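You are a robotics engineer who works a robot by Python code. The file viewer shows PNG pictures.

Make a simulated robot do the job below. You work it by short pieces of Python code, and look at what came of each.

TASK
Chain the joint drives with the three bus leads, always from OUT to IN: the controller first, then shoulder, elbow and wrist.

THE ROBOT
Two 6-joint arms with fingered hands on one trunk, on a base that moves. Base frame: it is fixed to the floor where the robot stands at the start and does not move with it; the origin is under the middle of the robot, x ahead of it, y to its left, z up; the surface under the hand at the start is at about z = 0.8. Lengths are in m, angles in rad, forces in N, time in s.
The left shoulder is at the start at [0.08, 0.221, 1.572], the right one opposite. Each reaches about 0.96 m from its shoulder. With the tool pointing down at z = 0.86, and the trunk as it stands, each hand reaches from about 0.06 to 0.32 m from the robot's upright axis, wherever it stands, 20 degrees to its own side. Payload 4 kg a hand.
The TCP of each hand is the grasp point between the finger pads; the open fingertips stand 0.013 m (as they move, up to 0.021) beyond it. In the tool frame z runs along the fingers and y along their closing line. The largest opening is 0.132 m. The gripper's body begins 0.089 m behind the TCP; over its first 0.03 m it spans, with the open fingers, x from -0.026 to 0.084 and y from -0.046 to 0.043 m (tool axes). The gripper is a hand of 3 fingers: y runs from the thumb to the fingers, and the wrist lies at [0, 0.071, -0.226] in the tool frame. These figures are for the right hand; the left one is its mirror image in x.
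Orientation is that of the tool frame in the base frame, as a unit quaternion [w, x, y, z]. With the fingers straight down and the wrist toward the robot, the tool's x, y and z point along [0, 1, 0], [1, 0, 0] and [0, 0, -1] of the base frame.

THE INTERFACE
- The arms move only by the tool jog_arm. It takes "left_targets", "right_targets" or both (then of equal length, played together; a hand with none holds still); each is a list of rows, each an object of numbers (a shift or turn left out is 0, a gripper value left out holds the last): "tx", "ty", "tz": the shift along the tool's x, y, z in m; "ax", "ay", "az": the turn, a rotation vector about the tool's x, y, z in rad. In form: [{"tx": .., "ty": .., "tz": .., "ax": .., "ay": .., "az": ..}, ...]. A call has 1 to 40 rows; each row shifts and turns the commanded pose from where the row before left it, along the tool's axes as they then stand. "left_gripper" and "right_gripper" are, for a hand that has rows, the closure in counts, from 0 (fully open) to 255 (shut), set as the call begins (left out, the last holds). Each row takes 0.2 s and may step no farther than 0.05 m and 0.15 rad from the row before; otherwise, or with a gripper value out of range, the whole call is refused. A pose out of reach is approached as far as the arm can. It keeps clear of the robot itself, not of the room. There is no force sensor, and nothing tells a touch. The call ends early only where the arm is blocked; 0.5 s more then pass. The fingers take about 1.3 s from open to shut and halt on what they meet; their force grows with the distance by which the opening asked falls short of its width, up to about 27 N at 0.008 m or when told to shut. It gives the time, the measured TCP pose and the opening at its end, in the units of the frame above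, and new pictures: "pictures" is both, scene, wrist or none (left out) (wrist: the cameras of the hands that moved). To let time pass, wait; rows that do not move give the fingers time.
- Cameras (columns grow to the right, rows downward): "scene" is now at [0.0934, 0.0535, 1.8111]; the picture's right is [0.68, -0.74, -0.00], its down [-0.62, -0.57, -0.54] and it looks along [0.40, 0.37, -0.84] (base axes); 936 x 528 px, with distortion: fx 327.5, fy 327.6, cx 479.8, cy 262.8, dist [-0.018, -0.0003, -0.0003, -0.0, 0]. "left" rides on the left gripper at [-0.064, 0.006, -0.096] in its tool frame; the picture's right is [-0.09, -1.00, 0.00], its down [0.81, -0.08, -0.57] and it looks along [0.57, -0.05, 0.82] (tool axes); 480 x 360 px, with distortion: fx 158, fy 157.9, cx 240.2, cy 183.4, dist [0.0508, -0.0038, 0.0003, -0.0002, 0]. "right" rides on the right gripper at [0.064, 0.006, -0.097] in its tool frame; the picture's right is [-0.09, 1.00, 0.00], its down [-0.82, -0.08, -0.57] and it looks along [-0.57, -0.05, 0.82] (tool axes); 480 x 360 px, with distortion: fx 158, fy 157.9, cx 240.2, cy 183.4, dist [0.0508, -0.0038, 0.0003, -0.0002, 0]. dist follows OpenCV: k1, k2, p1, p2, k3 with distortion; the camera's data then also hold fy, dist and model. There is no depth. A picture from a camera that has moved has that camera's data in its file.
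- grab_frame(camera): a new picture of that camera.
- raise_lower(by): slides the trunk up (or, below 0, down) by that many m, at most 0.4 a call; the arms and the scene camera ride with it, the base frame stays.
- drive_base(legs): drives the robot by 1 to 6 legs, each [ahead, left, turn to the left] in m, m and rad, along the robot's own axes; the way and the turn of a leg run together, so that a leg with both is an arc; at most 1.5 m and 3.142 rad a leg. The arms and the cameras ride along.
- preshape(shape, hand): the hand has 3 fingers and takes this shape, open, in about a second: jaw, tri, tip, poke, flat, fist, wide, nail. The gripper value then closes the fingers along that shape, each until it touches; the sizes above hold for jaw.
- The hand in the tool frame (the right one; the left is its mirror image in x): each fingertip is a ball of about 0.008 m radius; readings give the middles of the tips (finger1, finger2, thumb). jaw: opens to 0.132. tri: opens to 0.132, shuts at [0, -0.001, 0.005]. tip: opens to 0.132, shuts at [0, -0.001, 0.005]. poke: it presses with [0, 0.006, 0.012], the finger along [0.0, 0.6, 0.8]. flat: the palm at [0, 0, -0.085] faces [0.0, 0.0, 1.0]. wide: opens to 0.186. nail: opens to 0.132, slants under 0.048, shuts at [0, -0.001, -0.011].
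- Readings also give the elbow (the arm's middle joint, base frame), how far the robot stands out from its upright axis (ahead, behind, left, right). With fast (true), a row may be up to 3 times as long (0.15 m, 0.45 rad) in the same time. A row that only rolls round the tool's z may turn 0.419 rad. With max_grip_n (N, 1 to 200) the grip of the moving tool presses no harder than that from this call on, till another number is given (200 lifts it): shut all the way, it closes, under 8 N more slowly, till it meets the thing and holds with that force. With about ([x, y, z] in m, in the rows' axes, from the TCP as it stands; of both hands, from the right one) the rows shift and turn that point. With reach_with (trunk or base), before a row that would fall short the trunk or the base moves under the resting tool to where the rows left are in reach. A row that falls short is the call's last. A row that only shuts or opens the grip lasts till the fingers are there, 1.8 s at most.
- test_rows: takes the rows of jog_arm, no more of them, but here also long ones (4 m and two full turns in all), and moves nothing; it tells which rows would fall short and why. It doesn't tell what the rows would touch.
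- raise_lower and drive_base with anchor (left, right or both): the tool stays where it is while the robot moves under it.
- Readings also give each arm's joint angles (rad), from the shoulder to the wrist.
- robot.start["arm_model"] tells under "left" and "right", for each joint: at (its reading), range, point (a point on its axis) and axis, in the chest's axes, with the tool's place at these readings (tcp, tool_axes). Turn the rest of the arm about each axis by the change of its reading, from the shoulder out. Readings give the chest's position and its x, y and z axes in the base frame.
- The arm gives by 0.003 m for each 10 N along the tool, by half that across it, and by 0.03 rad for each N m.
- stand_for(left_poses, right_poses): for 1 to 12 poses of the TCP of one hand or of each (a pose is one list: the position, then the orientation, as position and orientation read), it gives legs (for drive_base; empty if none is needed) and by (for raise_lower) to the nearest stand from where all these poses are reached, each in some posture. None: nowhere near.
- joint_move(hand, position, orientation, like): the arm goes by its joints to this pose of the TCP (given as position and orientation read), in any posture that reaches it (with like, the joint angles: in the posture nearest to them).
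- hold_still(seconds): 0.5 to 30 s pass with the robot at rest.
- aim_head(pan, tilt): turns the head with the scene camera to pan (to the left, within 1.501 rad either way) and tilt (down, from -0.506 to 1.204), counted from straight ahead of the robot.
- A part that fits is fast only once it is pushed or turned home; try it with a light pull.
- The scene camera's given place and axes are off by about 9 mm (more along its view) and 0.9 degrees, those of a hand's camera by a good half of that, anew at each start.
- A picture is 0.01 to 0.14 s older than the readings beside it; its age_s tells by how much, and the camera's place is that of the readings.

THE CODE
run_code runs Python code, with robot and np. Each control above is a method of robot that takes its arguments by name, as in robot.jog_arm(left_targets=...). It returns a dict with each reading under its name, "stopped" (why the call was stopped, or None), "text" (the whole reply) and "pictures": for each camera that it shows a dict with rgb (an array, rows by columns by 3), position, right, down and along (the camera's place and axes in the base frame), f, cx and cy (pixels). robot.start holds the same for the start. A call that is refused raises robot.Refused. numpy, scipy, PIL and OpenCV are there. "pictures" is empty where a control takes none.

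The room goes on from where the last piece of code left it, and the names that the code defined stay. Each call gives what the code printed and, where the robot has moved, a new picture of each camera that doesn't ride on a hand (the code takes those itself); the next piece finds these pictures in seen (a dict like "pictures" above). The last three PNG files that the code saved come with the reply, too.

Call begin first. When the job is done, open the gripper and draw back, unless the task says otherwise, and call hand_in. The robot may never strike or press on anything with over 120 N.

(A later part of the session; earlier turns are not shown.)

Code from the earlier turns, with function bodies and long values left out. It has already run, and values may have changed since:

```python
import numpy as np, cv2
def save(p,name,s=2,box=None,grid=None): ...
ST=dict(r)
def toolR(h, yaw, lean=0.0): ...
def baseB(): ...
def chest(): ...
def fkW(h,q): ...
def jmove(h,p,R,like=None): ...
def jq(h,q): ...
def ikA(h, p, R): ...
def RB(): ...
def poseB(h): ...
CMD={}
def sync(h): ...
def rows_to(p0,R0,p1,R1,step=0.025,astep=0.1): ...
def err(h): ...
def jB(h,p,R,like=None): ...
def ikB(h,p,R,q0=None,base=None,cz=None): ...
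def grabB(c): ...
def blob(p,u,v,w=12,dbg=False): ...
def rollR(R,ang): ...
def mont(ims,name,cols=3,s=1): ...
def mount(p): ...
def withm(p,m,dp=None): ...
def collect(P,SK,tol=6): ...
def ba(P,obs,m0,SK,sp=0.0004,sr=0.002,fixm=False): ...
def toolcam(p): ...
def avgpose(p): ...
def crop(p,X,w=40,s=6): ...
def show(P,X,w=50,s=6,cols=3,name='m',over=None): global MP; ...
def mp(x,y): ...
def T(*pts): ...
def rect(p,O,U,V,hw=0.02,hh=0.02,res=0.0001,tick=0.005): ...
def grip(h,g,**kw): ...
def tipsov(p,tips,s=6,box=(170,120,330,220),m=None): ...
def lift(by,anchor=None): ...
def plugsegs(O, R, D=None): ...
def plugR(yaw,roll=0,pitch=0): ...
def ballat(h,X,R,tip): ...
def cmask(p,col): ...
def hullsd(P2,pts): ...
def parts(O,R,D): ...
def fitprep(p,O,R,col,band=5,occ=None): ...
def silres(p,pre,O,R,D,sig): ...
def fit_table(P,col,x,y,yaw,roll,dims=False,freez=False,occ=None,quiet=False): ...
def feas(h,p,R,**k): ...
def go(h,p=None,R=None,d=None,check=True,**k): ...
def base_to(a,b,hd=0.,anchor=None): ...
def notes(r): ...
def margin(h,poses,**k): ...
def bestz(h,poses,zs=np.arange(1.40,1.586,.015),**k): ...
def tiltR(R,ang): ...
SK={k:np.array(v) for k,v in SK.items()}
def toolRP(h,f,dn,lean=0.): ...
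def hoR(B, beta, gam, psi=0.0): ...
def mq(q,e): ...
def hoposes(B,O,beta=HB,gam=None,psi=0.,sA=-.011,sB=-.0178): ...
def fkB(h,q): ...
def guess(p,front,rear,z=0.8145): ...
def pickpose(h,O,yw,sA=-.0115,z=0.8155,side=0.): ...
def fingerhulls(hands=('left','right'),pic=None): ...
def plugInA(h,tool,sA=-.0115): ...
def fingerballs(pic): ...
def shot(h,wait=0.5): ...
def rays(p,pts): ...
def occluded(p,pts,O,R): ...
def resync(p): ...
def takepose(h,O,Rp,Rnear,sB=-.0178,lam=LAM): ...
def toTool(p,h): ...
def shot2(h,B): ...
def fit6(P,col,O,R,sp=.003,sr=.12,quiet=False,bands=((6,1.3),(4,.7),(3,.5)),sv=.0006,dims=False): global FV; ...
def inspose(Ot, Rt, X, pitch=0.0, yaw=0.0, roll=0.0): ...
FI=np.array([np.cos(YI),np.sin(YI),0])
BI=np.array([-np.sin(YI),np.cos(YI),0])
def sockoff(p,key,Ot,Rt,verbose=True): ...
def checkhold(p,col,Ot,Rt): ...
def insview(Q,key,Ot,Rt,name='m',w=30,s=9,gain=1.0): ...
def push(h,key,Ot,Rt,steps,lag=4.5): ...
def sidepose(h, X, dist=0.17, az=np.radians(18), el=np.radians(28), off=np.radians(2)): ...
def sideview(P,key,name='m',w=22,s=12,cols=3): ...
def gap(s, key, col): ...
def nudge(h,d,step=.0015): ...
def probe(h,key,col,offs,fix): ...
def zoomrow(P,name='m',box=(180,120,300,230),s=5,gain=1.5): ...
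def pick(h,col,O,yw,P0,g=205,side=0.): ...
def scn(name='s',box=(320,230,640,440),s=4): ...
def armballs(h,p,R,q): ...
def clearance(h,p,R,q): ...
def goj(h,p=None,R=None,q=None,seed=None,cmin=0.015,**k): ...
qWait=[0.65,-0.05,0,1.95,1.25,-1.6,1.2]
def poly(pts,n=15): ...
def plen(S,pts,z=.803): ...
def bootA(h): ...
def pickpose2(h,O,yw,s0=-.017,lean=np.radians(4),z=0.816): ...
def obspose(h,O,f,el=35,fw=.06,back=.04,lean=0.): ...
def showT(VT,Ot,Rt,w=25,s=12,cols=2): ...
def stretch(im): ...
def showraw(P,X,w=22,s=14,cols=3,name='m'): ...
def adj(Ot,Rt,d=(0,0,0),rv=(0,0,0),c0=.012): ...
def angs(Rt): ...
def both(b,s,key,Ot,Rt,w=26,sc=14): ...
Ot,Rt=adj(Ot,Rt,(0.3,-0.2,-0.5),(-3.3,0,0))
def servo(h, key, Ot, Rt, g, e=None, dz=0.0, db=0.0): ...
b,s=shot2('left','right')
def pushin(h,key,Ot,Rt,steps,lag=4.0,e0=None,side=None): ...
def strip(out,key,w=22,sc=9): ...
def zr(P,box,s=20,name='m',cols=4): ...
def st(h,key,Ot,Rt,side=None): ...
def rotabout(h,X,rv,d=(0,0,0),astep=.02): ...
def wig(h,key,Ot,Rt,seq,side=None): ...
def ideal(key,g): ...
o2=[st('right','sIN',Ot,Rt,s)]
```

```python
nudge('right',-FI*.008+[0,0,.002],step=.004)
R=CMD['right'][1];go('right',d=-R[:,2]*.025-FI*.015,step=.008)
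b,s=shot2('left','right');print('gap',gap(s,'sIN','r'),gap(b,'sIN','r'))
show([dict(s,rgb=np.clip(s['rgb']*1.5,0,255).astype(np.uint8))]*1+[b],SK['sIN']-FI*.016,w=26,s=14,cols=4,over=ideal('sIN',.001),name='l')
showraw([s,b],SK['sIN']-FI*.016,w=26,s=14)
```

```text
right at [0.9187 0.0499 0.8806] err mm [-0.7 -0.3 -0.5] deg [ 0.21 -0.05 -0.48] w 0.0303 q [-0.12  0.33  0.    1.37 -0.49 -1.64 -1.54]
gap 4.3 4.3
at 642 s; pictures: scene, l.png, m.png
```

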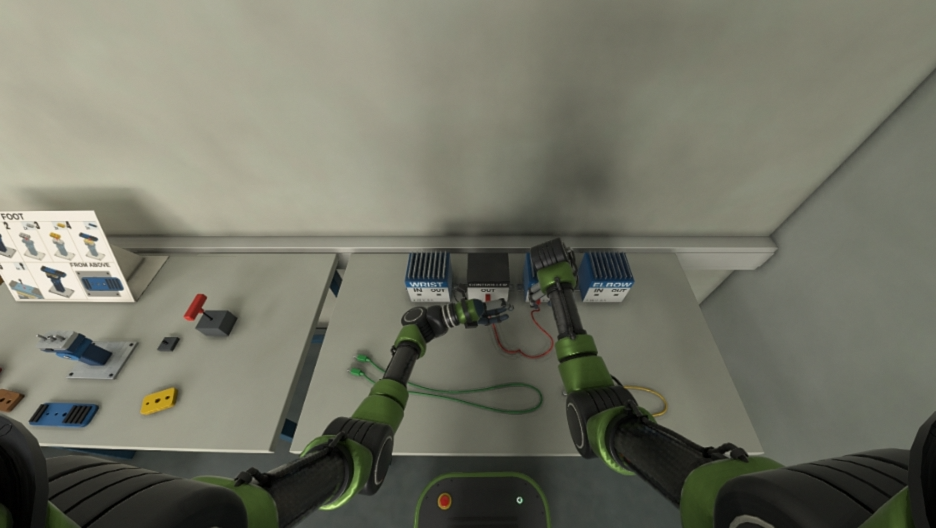

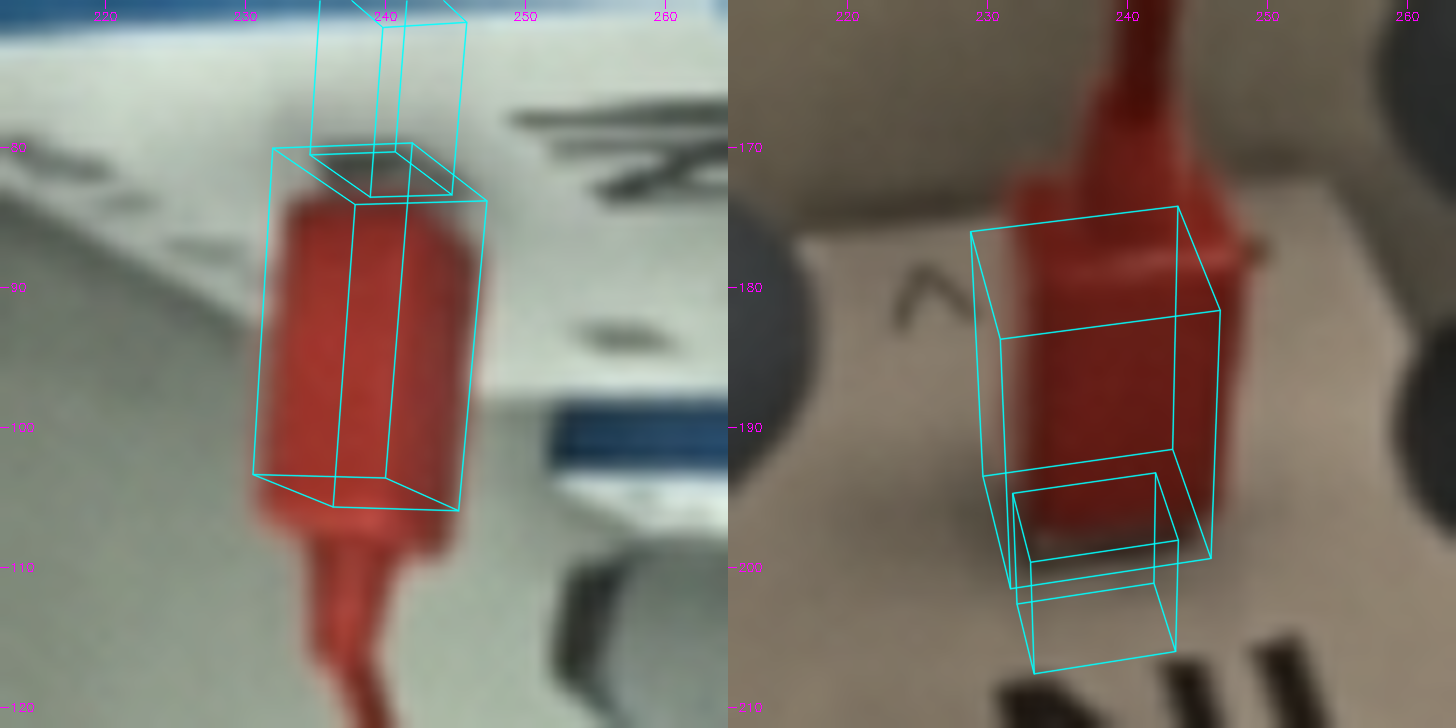

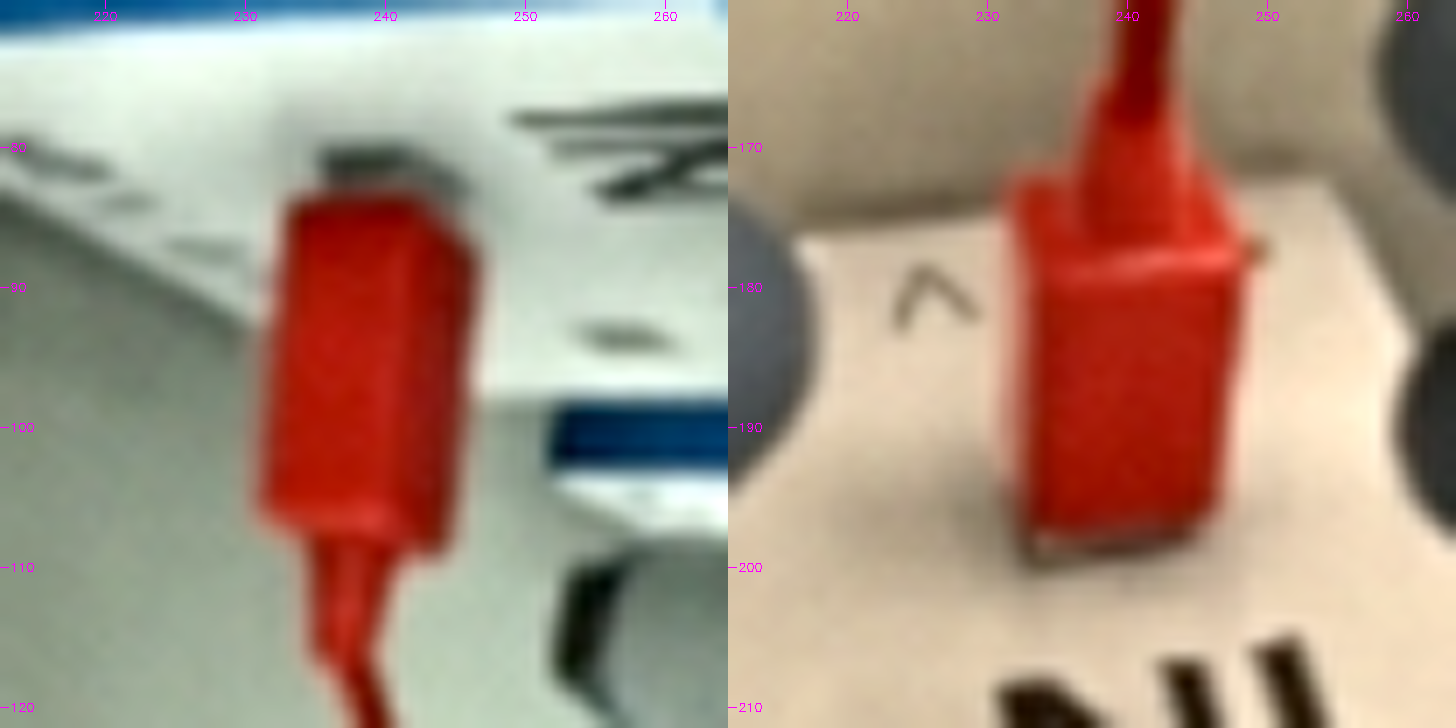

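```python
O,Rp=fit6([s,b],'r',SK['sIN']-FI*.0043,np.array([FI,-BI,[0,0,-1]]).T,sp=.001,sr=.03,sv=.0005)
print(O-SK['sIN'])
Rs=np.array([FI,-BI,[0,0,-1]]).T
Oc=SK['sIN']-FI*.0043+[0,.0008,.0003]
pT,RT=takepose('right',Oc,Rs,CMD['right'][1],sB=-.019)
print(pT,feas('right',pT,RT),feas('right',pT-RT[:,2]*.035,RT),clearance('right',pT-RT[:,2]*.035,RT,feas('right',pT-RT[:,2]*.035,RT)[1]).round(3))
go('right',pT-RT[:,2]*.035,RT,step=.01,astep=.06)
b=shot('right');save(b,'r',s=2)
O2,_=fit6([b],'r',Oc,Rs,sp=[.0005,.002,.002],sr=.01,sv=.0001);print(O2-Oc)
```

```text
fit6 d(f,w,t) mm [-0.6 -1.6 -0.6] rot deg [4.7 0.7 2.1] sd [0.4 0.4 0.5] [1.  0.7 0.6] views [[0.1, -0.1, 0.2, -0.1], [-0.3, 0.5, -0.1, -0.3]] rms 0.098 
[-0.0049  0.0011  0.0008]
[0.9402 0.0585 0.8489] (np.True_, array([-0.258 ,  0.179 ,  0.    ,  1.3743, -0.8024, -1.3465, -1.0097])) (np.True_, array([-0.2666,  0.1247,  0.    ,  1.5319, -0.7899, -1.4249, -1.0787])) [0.02  0.007 0.067 0.217]
right at [0.9236 0.0585 0.8795] err mm [1.  0.8 0.3] deg [ 0.1   0.01 -0.11] w 0.0303 q [-0.26  0.12  0.    1.55 -0.79 -1.43 -1.08]
fit6 d(f,w,t) mm [ 0.1 -1.  -1. ] rot deg [0.2 0.4 1.1] sd [0.5 0.1 0.4] [0.5 0.5 0.5] views [[0.0, 0.0, 0.0, -0.3]] rms 0.108 
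[0.0001 0.0007 0.0011]
at 645 s; pictures: scene, r.png
```

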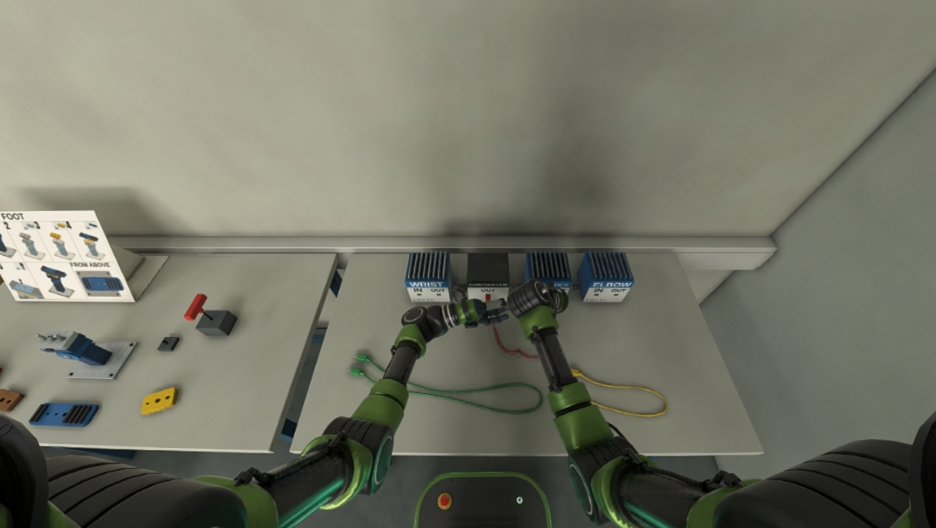

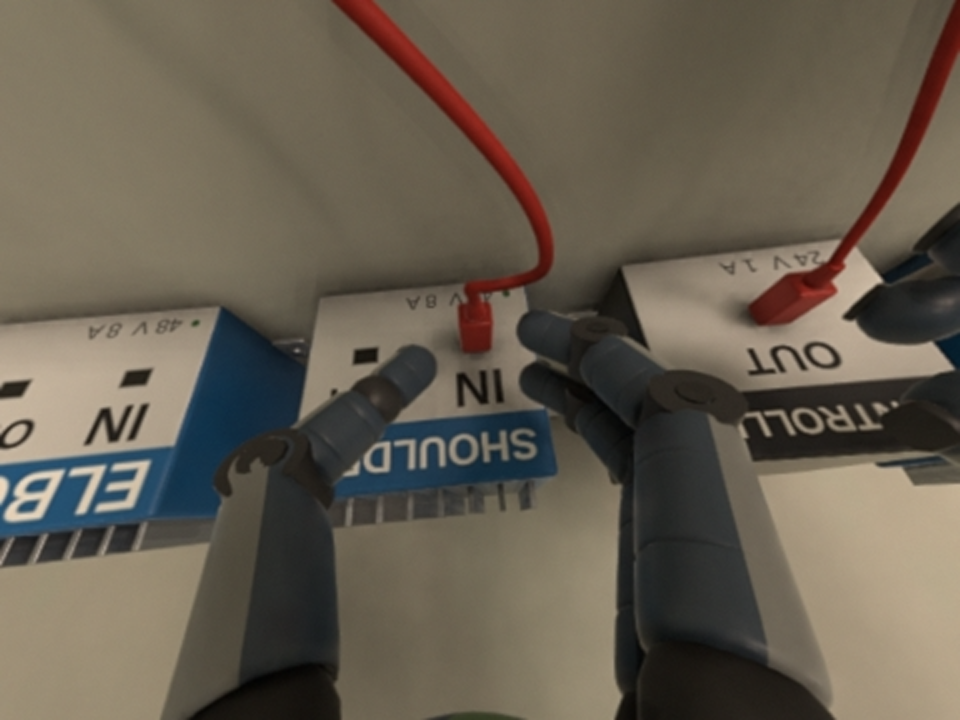

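```python
resync(b)
pT,RT=takepose('right',Oc+[0,.0006,.0006],Rs,CMD['right'][1],sB=-.019)
go('right',pT,RT,step=.006)
o2=[st('right','sIN',Ot,Rt,s)]
grip('right',215);grip('right',255,max_grip_n=200)
o2.append(st('right','sIN',Ot,Rt,s))
t,R=o2[-1][0]['tool'];Ot=R.T@(Oc-t);Rt=R.T@Rs;print(Ot,angs(Rt))
show([dict(o[1],rgb=np.clip(o[1]['rgb']*1.5,0,255).astype(np.uint8)) for o in o2],SK['sIN']-FI*.016,w=26,s=10,cols=4,over=ideal('sIN',.004),name='l')
zr([o[0] for o in o2],(210,150,270,215),s=9,name='r',cols=2)
```

```text
right at [0.9389 0.0583 0.8485] err mm [-1.3 -0.8 -1. ] deg [ 0.1   0.01 -0.11] w 0.0303 q [-0.26  0.16  0.    1.4  -0.8  -1.35 -1.01]
front at (f,b,z) [-7.6  0.7  7.3] lag [-0.6 -0.8 -0.6] tips y [ 22.7  23.9 -25.5]
right grip 215 w 0.0214 [[0.0127, 0.0178, 0.0049], [-0.0112, 0.0178, 0.005], [0.0005, -0.0203, 0.004]]
right grip 255 w 0.0105 [[0.0119, 0.0098, 0.0035], [-0.0122, 0.0126, 0.0049], [-0.0001, -0.0126, 0.0021]]
front at (f,b,z) [-7.8 -0.   6.9] lag [-0.8 -1.4 -1. ] tips y [  9.8  12.6 -11.9]
[-0.0173  0.0001  0.0142] lean 30.0 yaw -1.1 roll -2.1
at 650 s; pictures: scene, l.png, r.png
```

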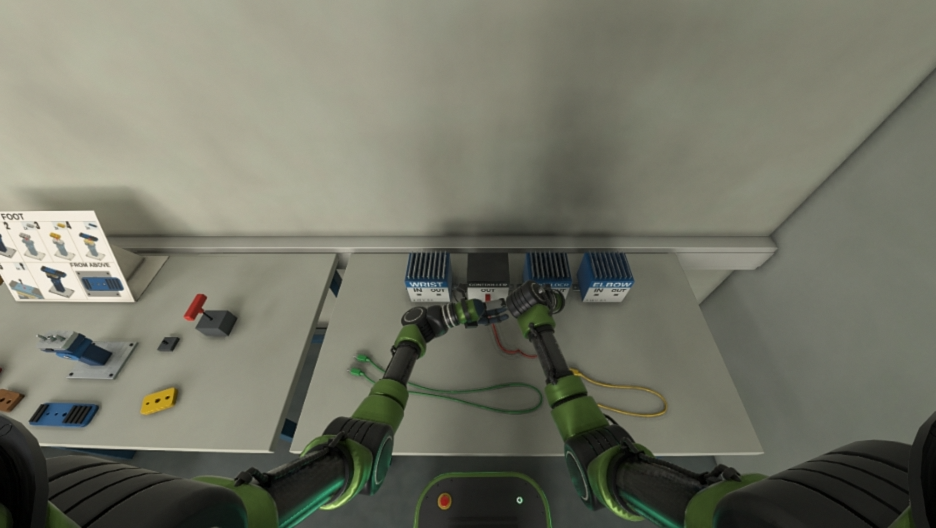

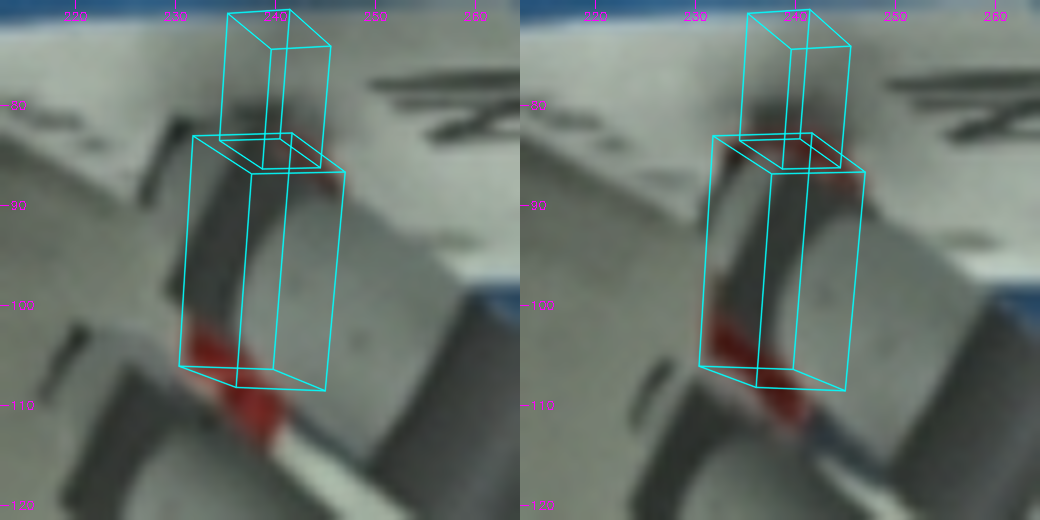

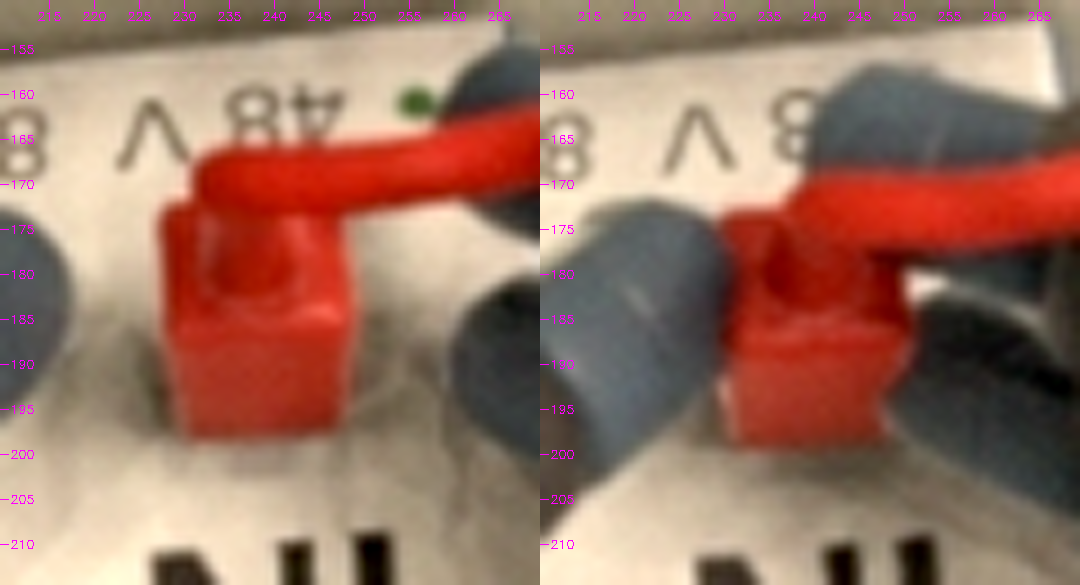

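```python
e0=np.array([-.0008,-.0010,-.0010])
nudge('right',np.array([0,-.0008,0]))
out,_=pushin('right','sIN',Ot,Rt,[2,2,1.5,1.5,1.5,1.5,1.2],side=s,lag=8.0,e0=e0)
zr([o[0] for o in out],(218,155,258,215),s=6,name='r',cols=7)
zr([o[1] for o in out],(218,70,258,120),s=6,name='l',cols=7)
```

```text
cmd gap 2.3 meas gap 4.4 lag [-2.   0.3  0.3] deg [0.3 0.1 0.2] tips y [  9.8  12.6 -11.9]
cmd gap 0.3 meas gap 4.7 lag [-4.4  0.3  0.1] deg [0.3 0.2 0.2] tips y [  9.8  13.8 -11.9]
cmd gap -1.2 meas gap 4.6 lag [-5.7  0.9 -0.8] deg [0.1 0.5 0.1] tips y [  9.8  13.8 -11.9]
cmd gap -2.7 meas gap 4.4 lag [-7.   0.9 -0.7] deg [0.1 0.5 0.1] tips y [  9.8  13.8 -11.9]
cmd gap -4.2 meas gap 3.8 lag [-7.9  0.4 -0.7] deg [0.1 0.6 0.3] tips y [  9.8  13.8 -11.9]
cmd gap -5.6 meas gap 3.5 lag [-9.1  0.4 -0.8] deg [0.1 0.7 0.4] tips y [  9.8  13.8 -11.9]
at 656 s; pictures: scene, r.png, l.png
```

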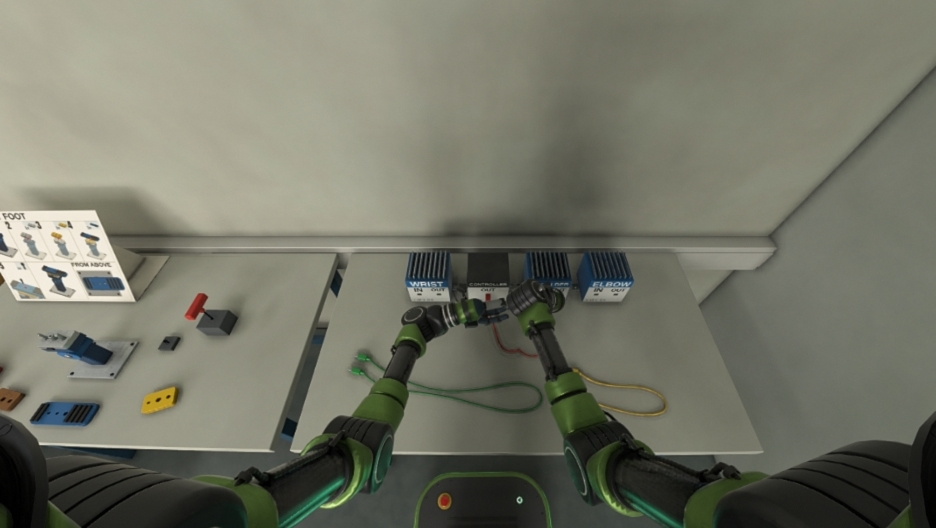

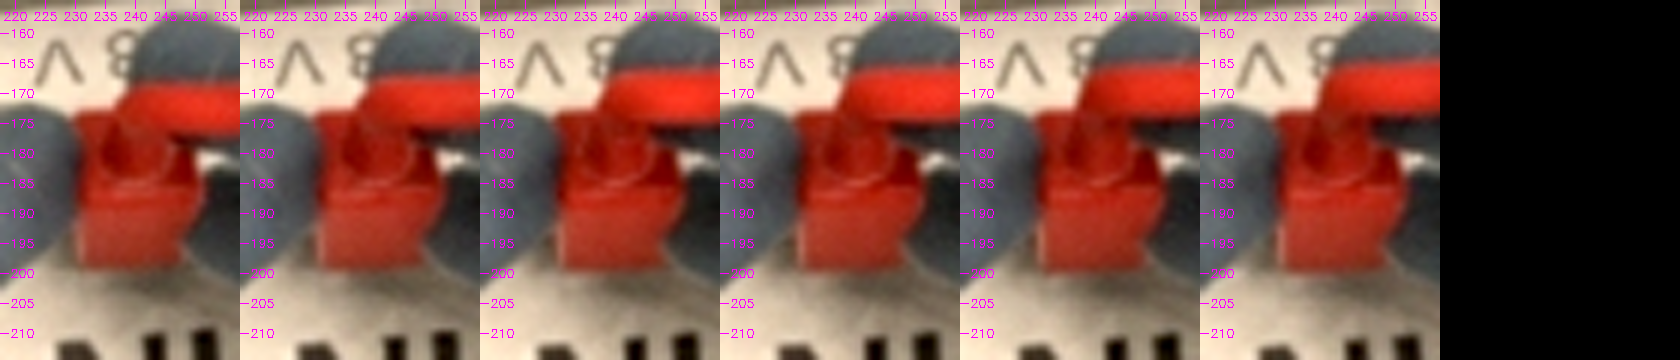

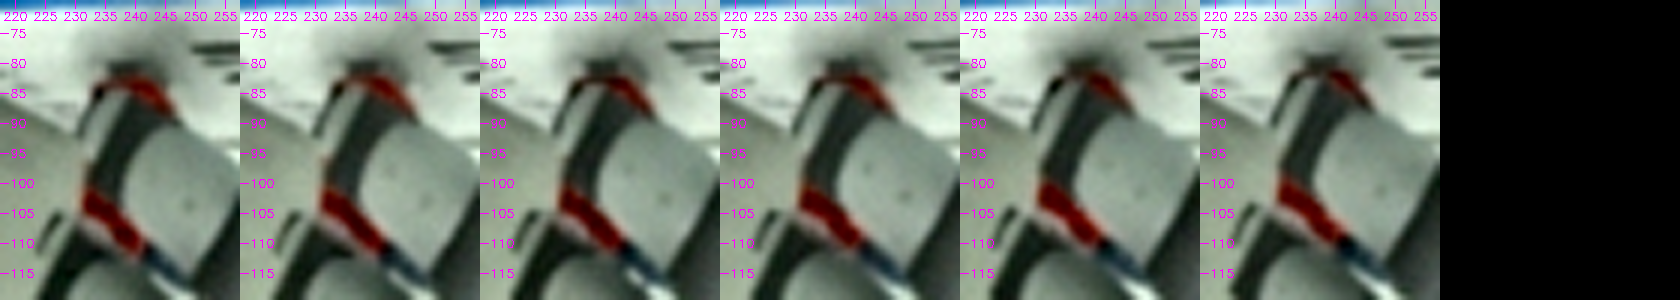

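```python
o2=wig('right','sIN',Ot,Rt,[('y',2),('y',-2)],s)
out,_=pushin('right','sIN',Ot,Rt,[1,1],side=s,lag=10.0,e0=e0);o2+=out
zr([o[0] for o in o2],(218,155,258,215),s=9,name='r',cols=4)
zr([o[1] for o in o2],(218,70,258,120),s=9,name='l',cols=4)
```

```text
y 2 front at (f,b,z) [-0.3  0.9 -1. ] lag [-6.7 -0.7 -2.1] tips y [  9.8  13.8 -11.7]
y -2 front at (f,b,z) [-0.1  0.2 -1.9] lag [-6.5 -1.2 -2.9] tips y [  9.8  13.8 -11.7]
cmd gap -6.6 meas gap 0.0 lag [-6.7 -0.1 -2. ] deg [-0.3  0.8  0. ] tips y [  9.8  13.8 -11.7]
cmd gap -7.6 meas gap 0.2 lag [-7.8 -0.3 -1.1] deg [-0.2  0.9  0. ] tips y [  9.8  13.8 -11.8]
at 661 s; pictures: scene, r.png, l.png
```

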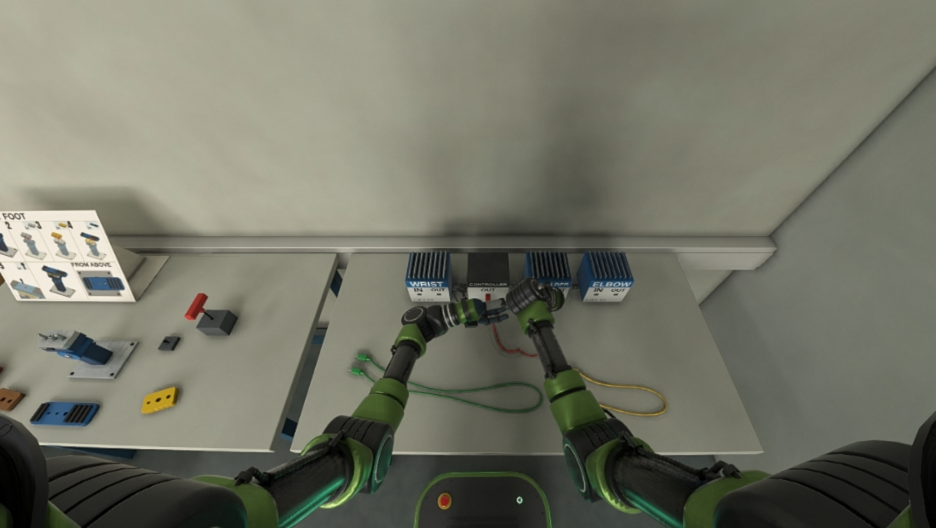

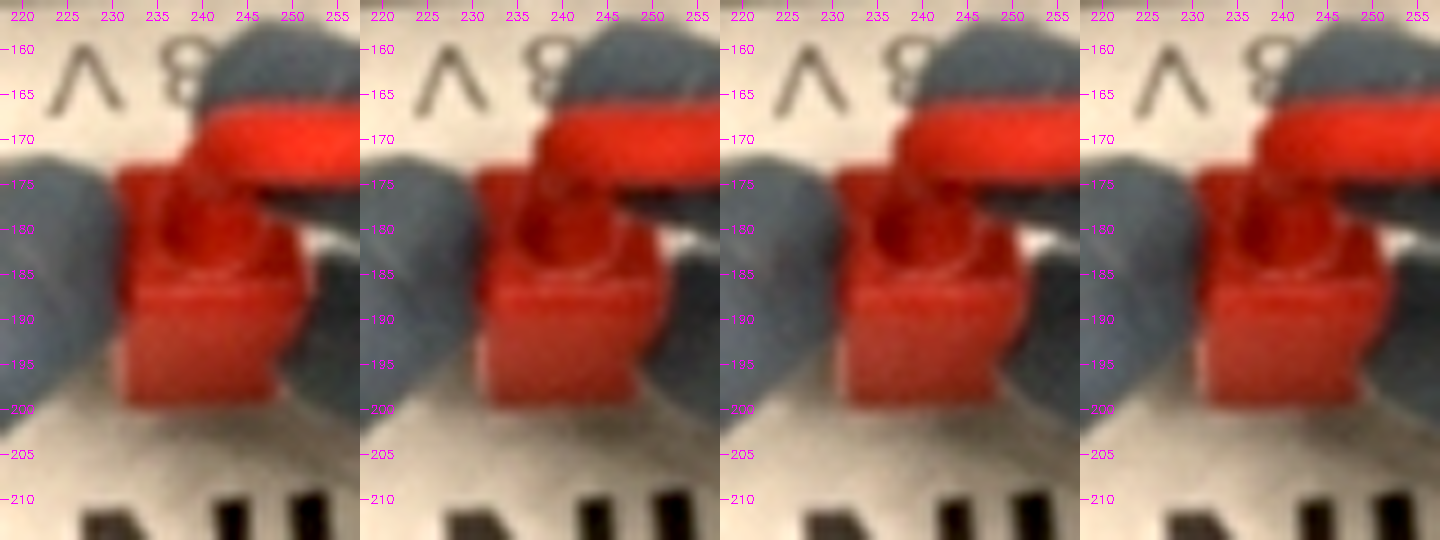

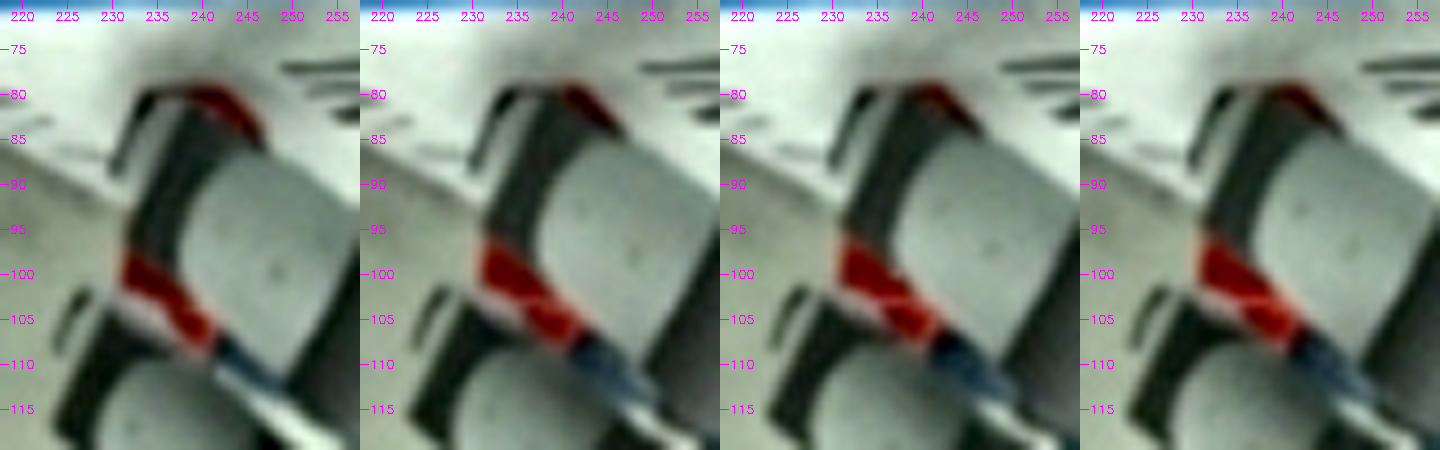

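```python
nudge('right',-FI*.0075+[0,0,-.0005]);o2=[st('right','sIN',Ot,Rt,s)]
nudge('right',-FI*.003);o2.append(st('right','sIN',Ot,Rt,s))
nudge('right',FI*.003);o2.append(st('right','sIN',Ot,Rt,s))
grip('right',215);grip('right',196)
R=CMD['right'][1];go('right',d=-R[:,2]*.035,step=.008)
b,s=shot2('left','right');print('gap',gap(s,'sIN','r'),gap(b,'sIN','r'))
showraw([s,b],SK['sIN']-FI*.016,w=26,s=14)
```

```text
front at (f,b,z) [-0.1  0.4 -0.4] lag [-1.  -1.  -1.1] tips y [  9.8  13.8 -11.8]
front at (f,b,z) [-1.1 -0.  -0.5] lag [ 0.9 -1.4 -1.2] tips y [  9.8  13.8 -11.8]
front at (f,b,z) [-0.3  0.5 -0.1] lag [-1.2 -0.8 -0.9] tips y [  9.8  13.8 -11.8]
right grip 215 w 0.0204 [[0.0126, 0.0194, 0.0052], [-0.0118, 0.0189, 0.0044], [0.0005, -0.0197, 0.0044]]
right grip 196 w 0.0287 [[0.0122, 0.0225, 0.0062], [-0.0121, 0.0238, 0.0055], [0.0001, -0.0237, 0.0054]]
right at [0.9261 0.057  0.8801] err mm [-1.1 -0.4  0.8] deg [-0.1   0.16 -0.16] w 0.0288 q [-0.26  0.13  0.    1.53 -0.79 -1.43 -1.08]
gap 1.2 -2.3
at 669 s; pictures: scene, m.png
```

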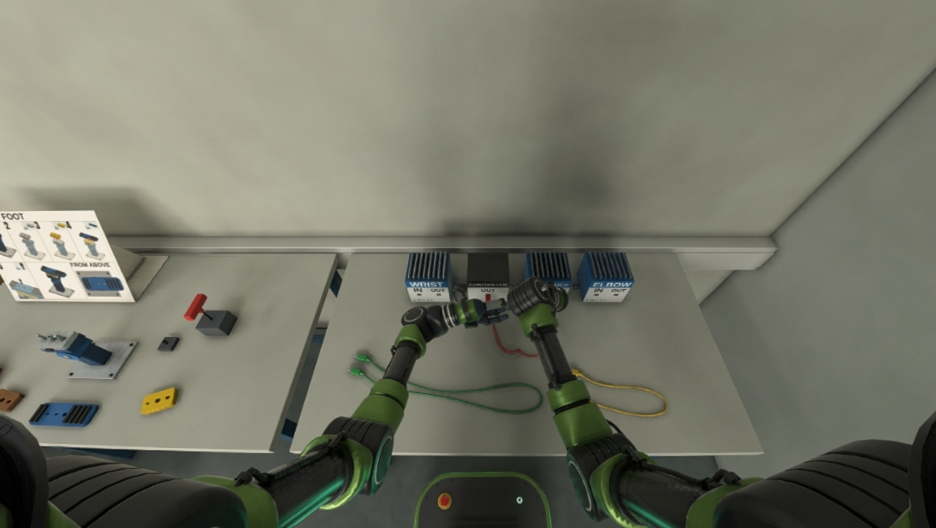

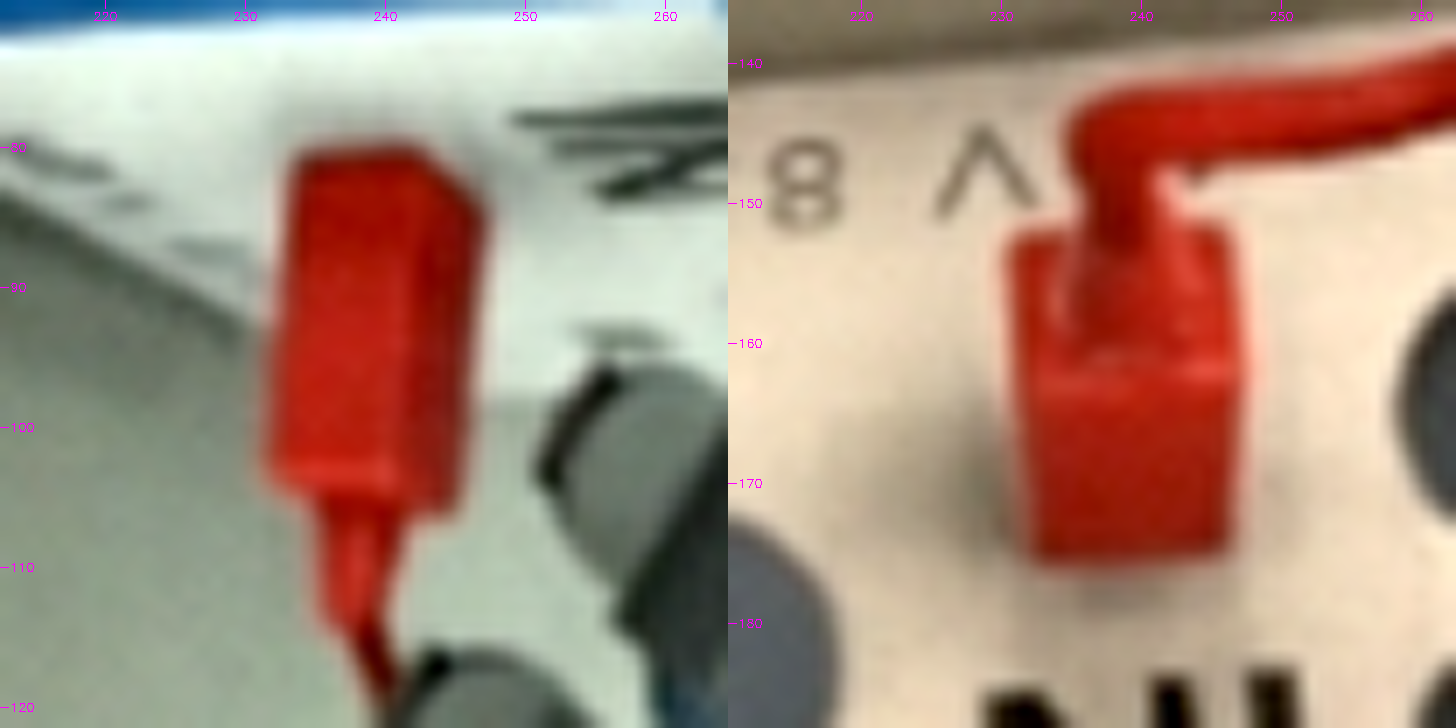

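```python
go('left',d=[-.01,.06,.05])
goj('left',q=qWait)
R=CMD['right'][1];go('right',d=-R[:,2]*.06)
lift(1.55-ST['chest position'][2])
base_to(.23,.30,0)
S=scn(box=(330,230,730,460),s=3)
```

```text
left at [0.8698 0.2193 0.9552] err mm [ 0.8  0.1 -0.7] deg [0.37 0.   0.18] w 0.0152 q [-0.02  0.11  0.    1.31  1.85 -1.39  1.23]
 clearance (arm,boxes,top,wall) [0.063 0.052 0.128 0.235] start [0.054 0.059 0.125 0.237]
left at [0.8495 0.5679 1.0189] err [ 2.6  0.2 -0.7] [-0.16 -0.13 -0.22] w 0.0152 q [ 0.65 -0.06  0.    1.96  1.26 -1.61  1.2 ]
right at [0.8956 0.0564 0.9308] err mm [-1.6  0.5 -0.4] deg [-0.29  0.31 -0.21] w 0.0288 q [-0.28  0.06  0.    1.77 -0.78 -1.56 -1.19]
chest z 1.5462 left [0.8494 0.5668 1.1154] right [0.8965 0.057  1.0275]
base [0.2316 0.3031 0.0037]
at 679 s; pictures: scene, s.png
```

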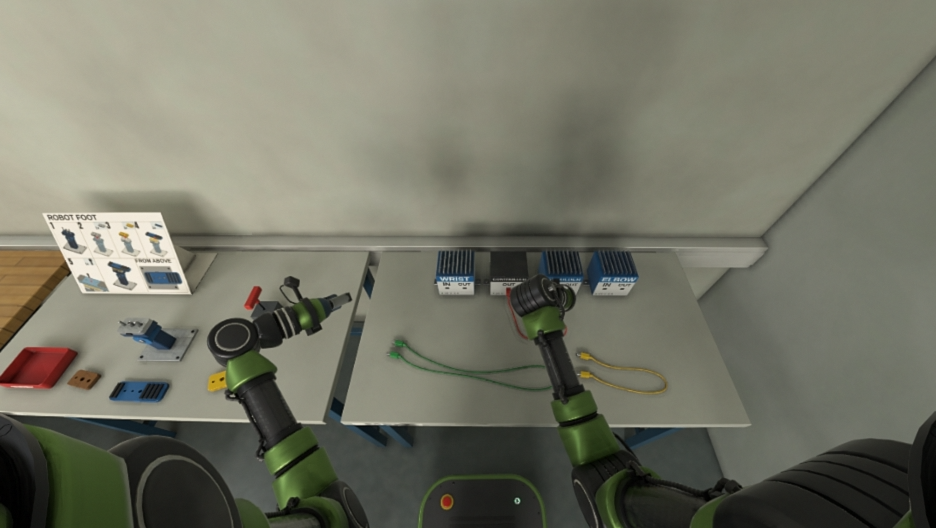

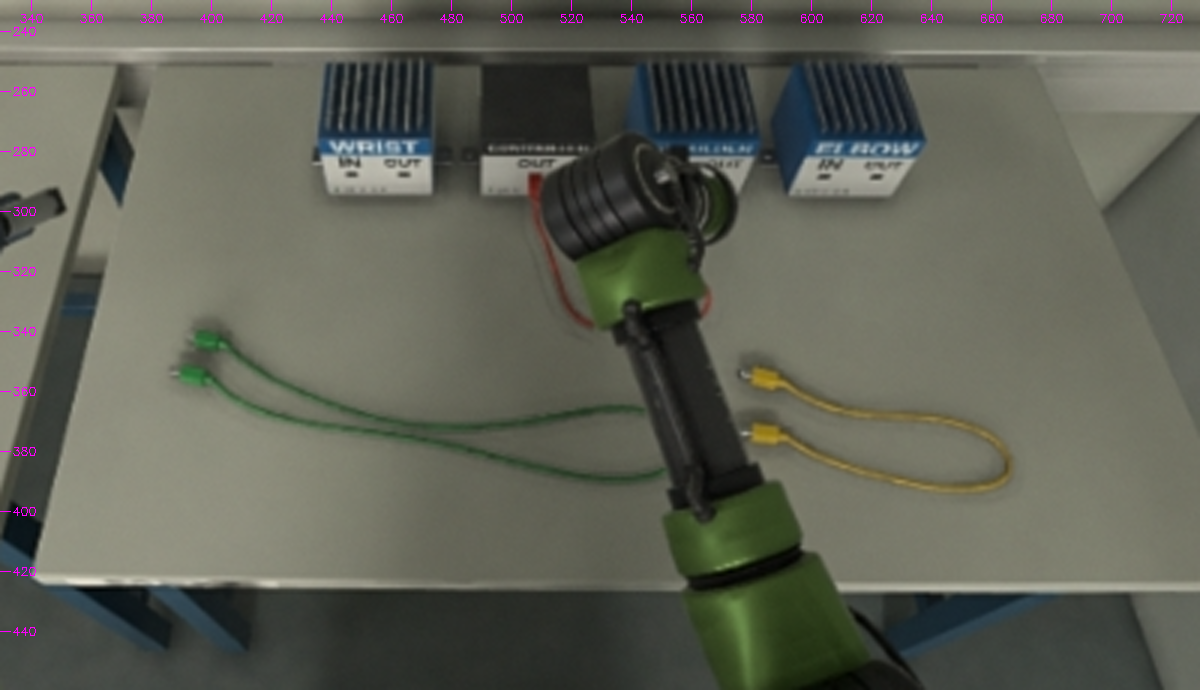

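```python
print(guess(S,(580,355),(589,357)),guess(S,(580,373.5),(590,374.5)))
Oy=np.array([.740,-.006,.808]);
sdp=[-.4,.2,0,1.3,0,-1.5,2.7]
for yw in(1.35,1.5):
  ps=[pickpose('right',Oy,yw),pickpose('right',Oy,yw,z=.87)]
  for a in(.23,.27,.3):
    for b in(.3,.36,.42,.48):
        z,m=bestz('right',ps,base=(a,b,0),seed=sdp);print(yw,a,b,round(z,3),round(m,3),ikB('right',*ps[0],q0=sdp,base=(a,b,0),cz=z)[0].round(2))
print(np.round(ST['right_joint angles'],2),[ (k,ST[k]) for k in ST if 'stand' in k or 'out' in k])
```

```text
(np.float64(0.7585725623702795), np.float64(-0.009179152355155817), np.float64(1.3324418455920612)) (np.float64(0.7002450507883153), np.float64(0.0015341533675519714), np.float64(1.4669900319298497))
1.35 0.23 0.3 1.58 -0.274 [ 0.25  0.11  0.    1.05  0.12 -0.5   3.  ]
1.35 0.23 0.36 1.58 0.081 [ 0.37  0.16  0.    0.98  0.18 -0.5   2.86]
1.35 0.23 0.42 1.565 0.263 [ 0.5   0.22  0.    0.96  0.32 -0.56  2.64]
1.35 0.23 0.48 1.49 0.34 [ 0.62  0.23  0.    1.19  0.33 -0.82  2.59]
1.35 0.27 0.3 1.58 -0.223 [ 0.27 -0.    0.    1.19  0.11 -0.52  3.  ]
1.35 0.27 0.36 1.58 0.136 [ 0.41  0.05  0.    1.13  0.22 -0.54  2.8 ]
1.35 0.27 0.42 1.565 0.323 [ 0.55  0.11  0.    1.11  0.35 -0.61  2.59]
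1.35 0.27 0.48 1.49 0.393 [ 0.67  0.13  0.    1.31  0.36 -0.86  2.54]
1.35 0.3 0.3 1.58 -0.178 [ 0.28 -0.08  0.    1.28  0.1  -0.53  3.  ]
1.35 0.3 0.36 1.58 0.187 [ 0.44 -0.03  0.    1.22  0.26 -0.56  2.75]
1.35 0.3 0.42 1.55 0.359 [ 0.59  0.02  0.    1.27  0.36 -0.69  2.56]
1.35 0.3 0.48 1.49 0.437 [ 0.72  0.06  0.    1.39  0.38 -0.89  2.49]
1.5 0.23 0.3 1.58 0.118 [ 0.24  0.12  0.    1.05  0.21 -0.52  2.82]
1.5 0.23 0.36 1.565 0.301 [ 0.39  0.15  0.    1.05  0.35 -0.59  2.59]
1.5 0.23 0.42 1.49 0.393 [ 0.52  0.15  0.    1.29  0.36 -0.86  2.54]
1.5 0.23 0.48 1.415 0.441 [ 0.63  0.21  0.    1.43  0.38 -1.09  2.5 ]
1.5 0.27 0.3 1.58 0.156 [ 0.27  0.    0.    1.18  0.23 -0.55  2.78]
1.5 0.27 0.36 1.565 0.356 [ 0.43  0.04  0.    1.19  0.37 -0.63  2.55]
1.5 0.27 0.42 1.49 0.441 [ 0.57  0.05  0.    1.41  0.38 -0.9   2.49]
1.5 0.27 0.48 1.415 0.484 [ 0.69  0.12  0.    1.54  0.4  -1.13  2.45]
1.5 0.3 0.3 1.58 0.193 [ 0.3  -0.08  0.    1.27  0.26 -0.56  2.74]
1.5 0.3 0.36 1.565 0.39 [ 0.47 -0.04  0.    1.28  0.4  -0.66  2.5 ]
1.5 0.3 0.42 1.49 0.476 [ 0.61 -0.02  0.    1.49  0.41 -0.92  2.44]
1.5 0.3 0.48 1.415 0.522 [ 0.73  0.06  0.    1.62  0.42 -1.16  2.41]
[-0.28  0.06  0.    1.77 -0.78 -1.56 -1.19] [('stands out', [0.605, 0.29, 0.501, 0.31]), ("left joints allow a turn about the tool's z of", [0.698, -1.571]), ('left hand out of reach, approached as far as the arm can', 'row 2 (row 2: the arm is stretched; short by 0.003 m and 0.0 rad)'), ("right joints allow a turn about the tool's z of", [0.873, -1.571])]
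at 679 s; pictures: none, as the robot has not moved
```

```python
base_to(.25,.42,0)
p,R=pickpose('right',np.array([.745,-.006,.808]),1.35,z=.92)
goj('right',p,R,seed=sdp,dry=True)
goj('right',p,R,seed=sdp)
grip('right',205)
go('right',d=[0,0,-.055])
P0=[shot('right')];save(P0[0],'r',s=2)
```

```text
base [0.2541 0.4194 0.0037]
 clearance (arm,boxes,top,wall) [0.3   0.101 0.114 0.244] start [0.298 0.132 0.218 0.314]
path [[0.83, 0.245, 1.028], [0.881, 0.202, 1.042], [0.9, 0.124, 1.056], [0.877, 0.036, 1.049], [0.823, -0.029, 1.014], [0.767, -0.049, 0.964], [0.74, -0.03, 0.926]] q [ 0.52  0.06  0.    1.54  0.22 -0.97  2.78]
 clearance (arm,boxes,top,wall) [0.3   0.101 0.114 0.244] start [0.298 0.132 0.218 0.314]
right at [ 0.7413 -0.0173  0.9189] err [-0.7 -0.2 -1.1] [-0.06  0.16  0.38] w 0.0288 q [ 0.53  0.05  0.    1.55  0.23 -0.97  2.76]
right grip 205 w 0.0258 [[0.0114, 0.0205, 0.0044], [-0.0115, 0.0198, 0.0046], [-0.0001, -0.0195, 0.0035]]
right at [ 0.7423 -0.0179  0.8641] err mm [ 0.3 -0.8 -0.9] deg [-0.06  0.16  0.38] w 0.0251 q [ 0.53  0.08  0.    1.36  0.26 -0.81  2.7 ]
at 693 s; pictures: scene, r.png
```

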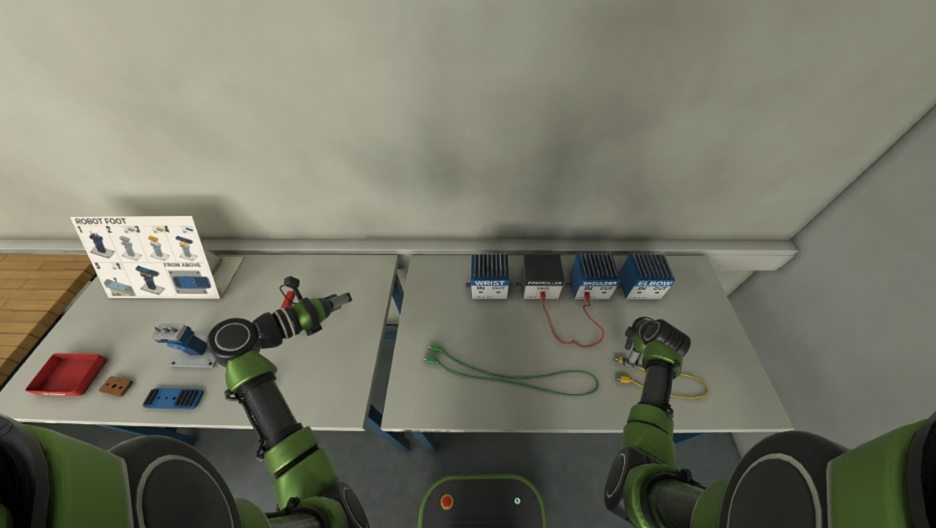

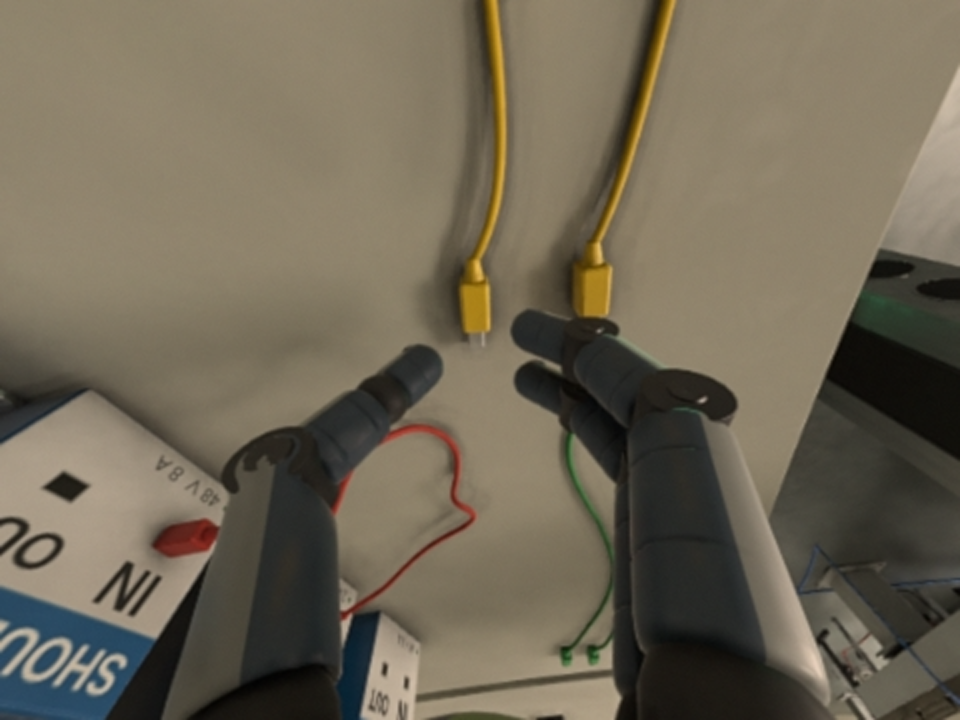

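```python
resync(P0[0])
x,y,yw=guess(P0[0],(238,165),(237.5,142));print(x,y,yw)
O,R,yw,c=fit_table(P0,'y',x,y,yw,np.pi/2)
x2,y2,yw2=guess(P0[0],(297,158),(296,133));O_n,R_n,yw_n,c=fit_table(P0,'y',x2,y2,yw2,np.pi/2)
P=pick('right','y',O,yw,P0)
```

```text
0.7435531167923177 -0.00792289336891859 1.2779011414964043
O [ 0.7442 -0.0088  0.8084] yaw 1.294 roll 1.571 pitch 0.000 rms 0.247 
O [0.6849 0.0024 0.8084] yaw 1.487 roll 1.571 pitch 0.000 rms 0.315 
right grip 205 w 0.0251 [[0.0126, 0.0213, 0.0047], [-0.0121, 0.0204, 0.0065], [0.0002, -0.0221, 0.0042]]
right at [ 0.7384 -0.02    0.8342] err mm [-2.2 -0.2  0.7] deg [-0.12  0.18 -0.41] w 0.0251 q [ 0.53  0.1   0.    1.24  0.23 -0.71  2.77]
O [ 0.7434 -0.0091  0.8084] yaw 1.284 roll 1.571 pitch 0.000 rms 0.277 
Traceback (most recent call last):
  File "code124", line 5, in <module>
    P=pick('right','y',O,yw,P0)
  File "code68", line 11, in pick
    if c>.26: zoomrow(P);raise RuntimeError('poor fit')
                         ^^^^^^^^^^^^^^^^^^^^^^^^^^^^^^
RuntimeError: poor fit
at 695 s; pictures: scene, m.png
```

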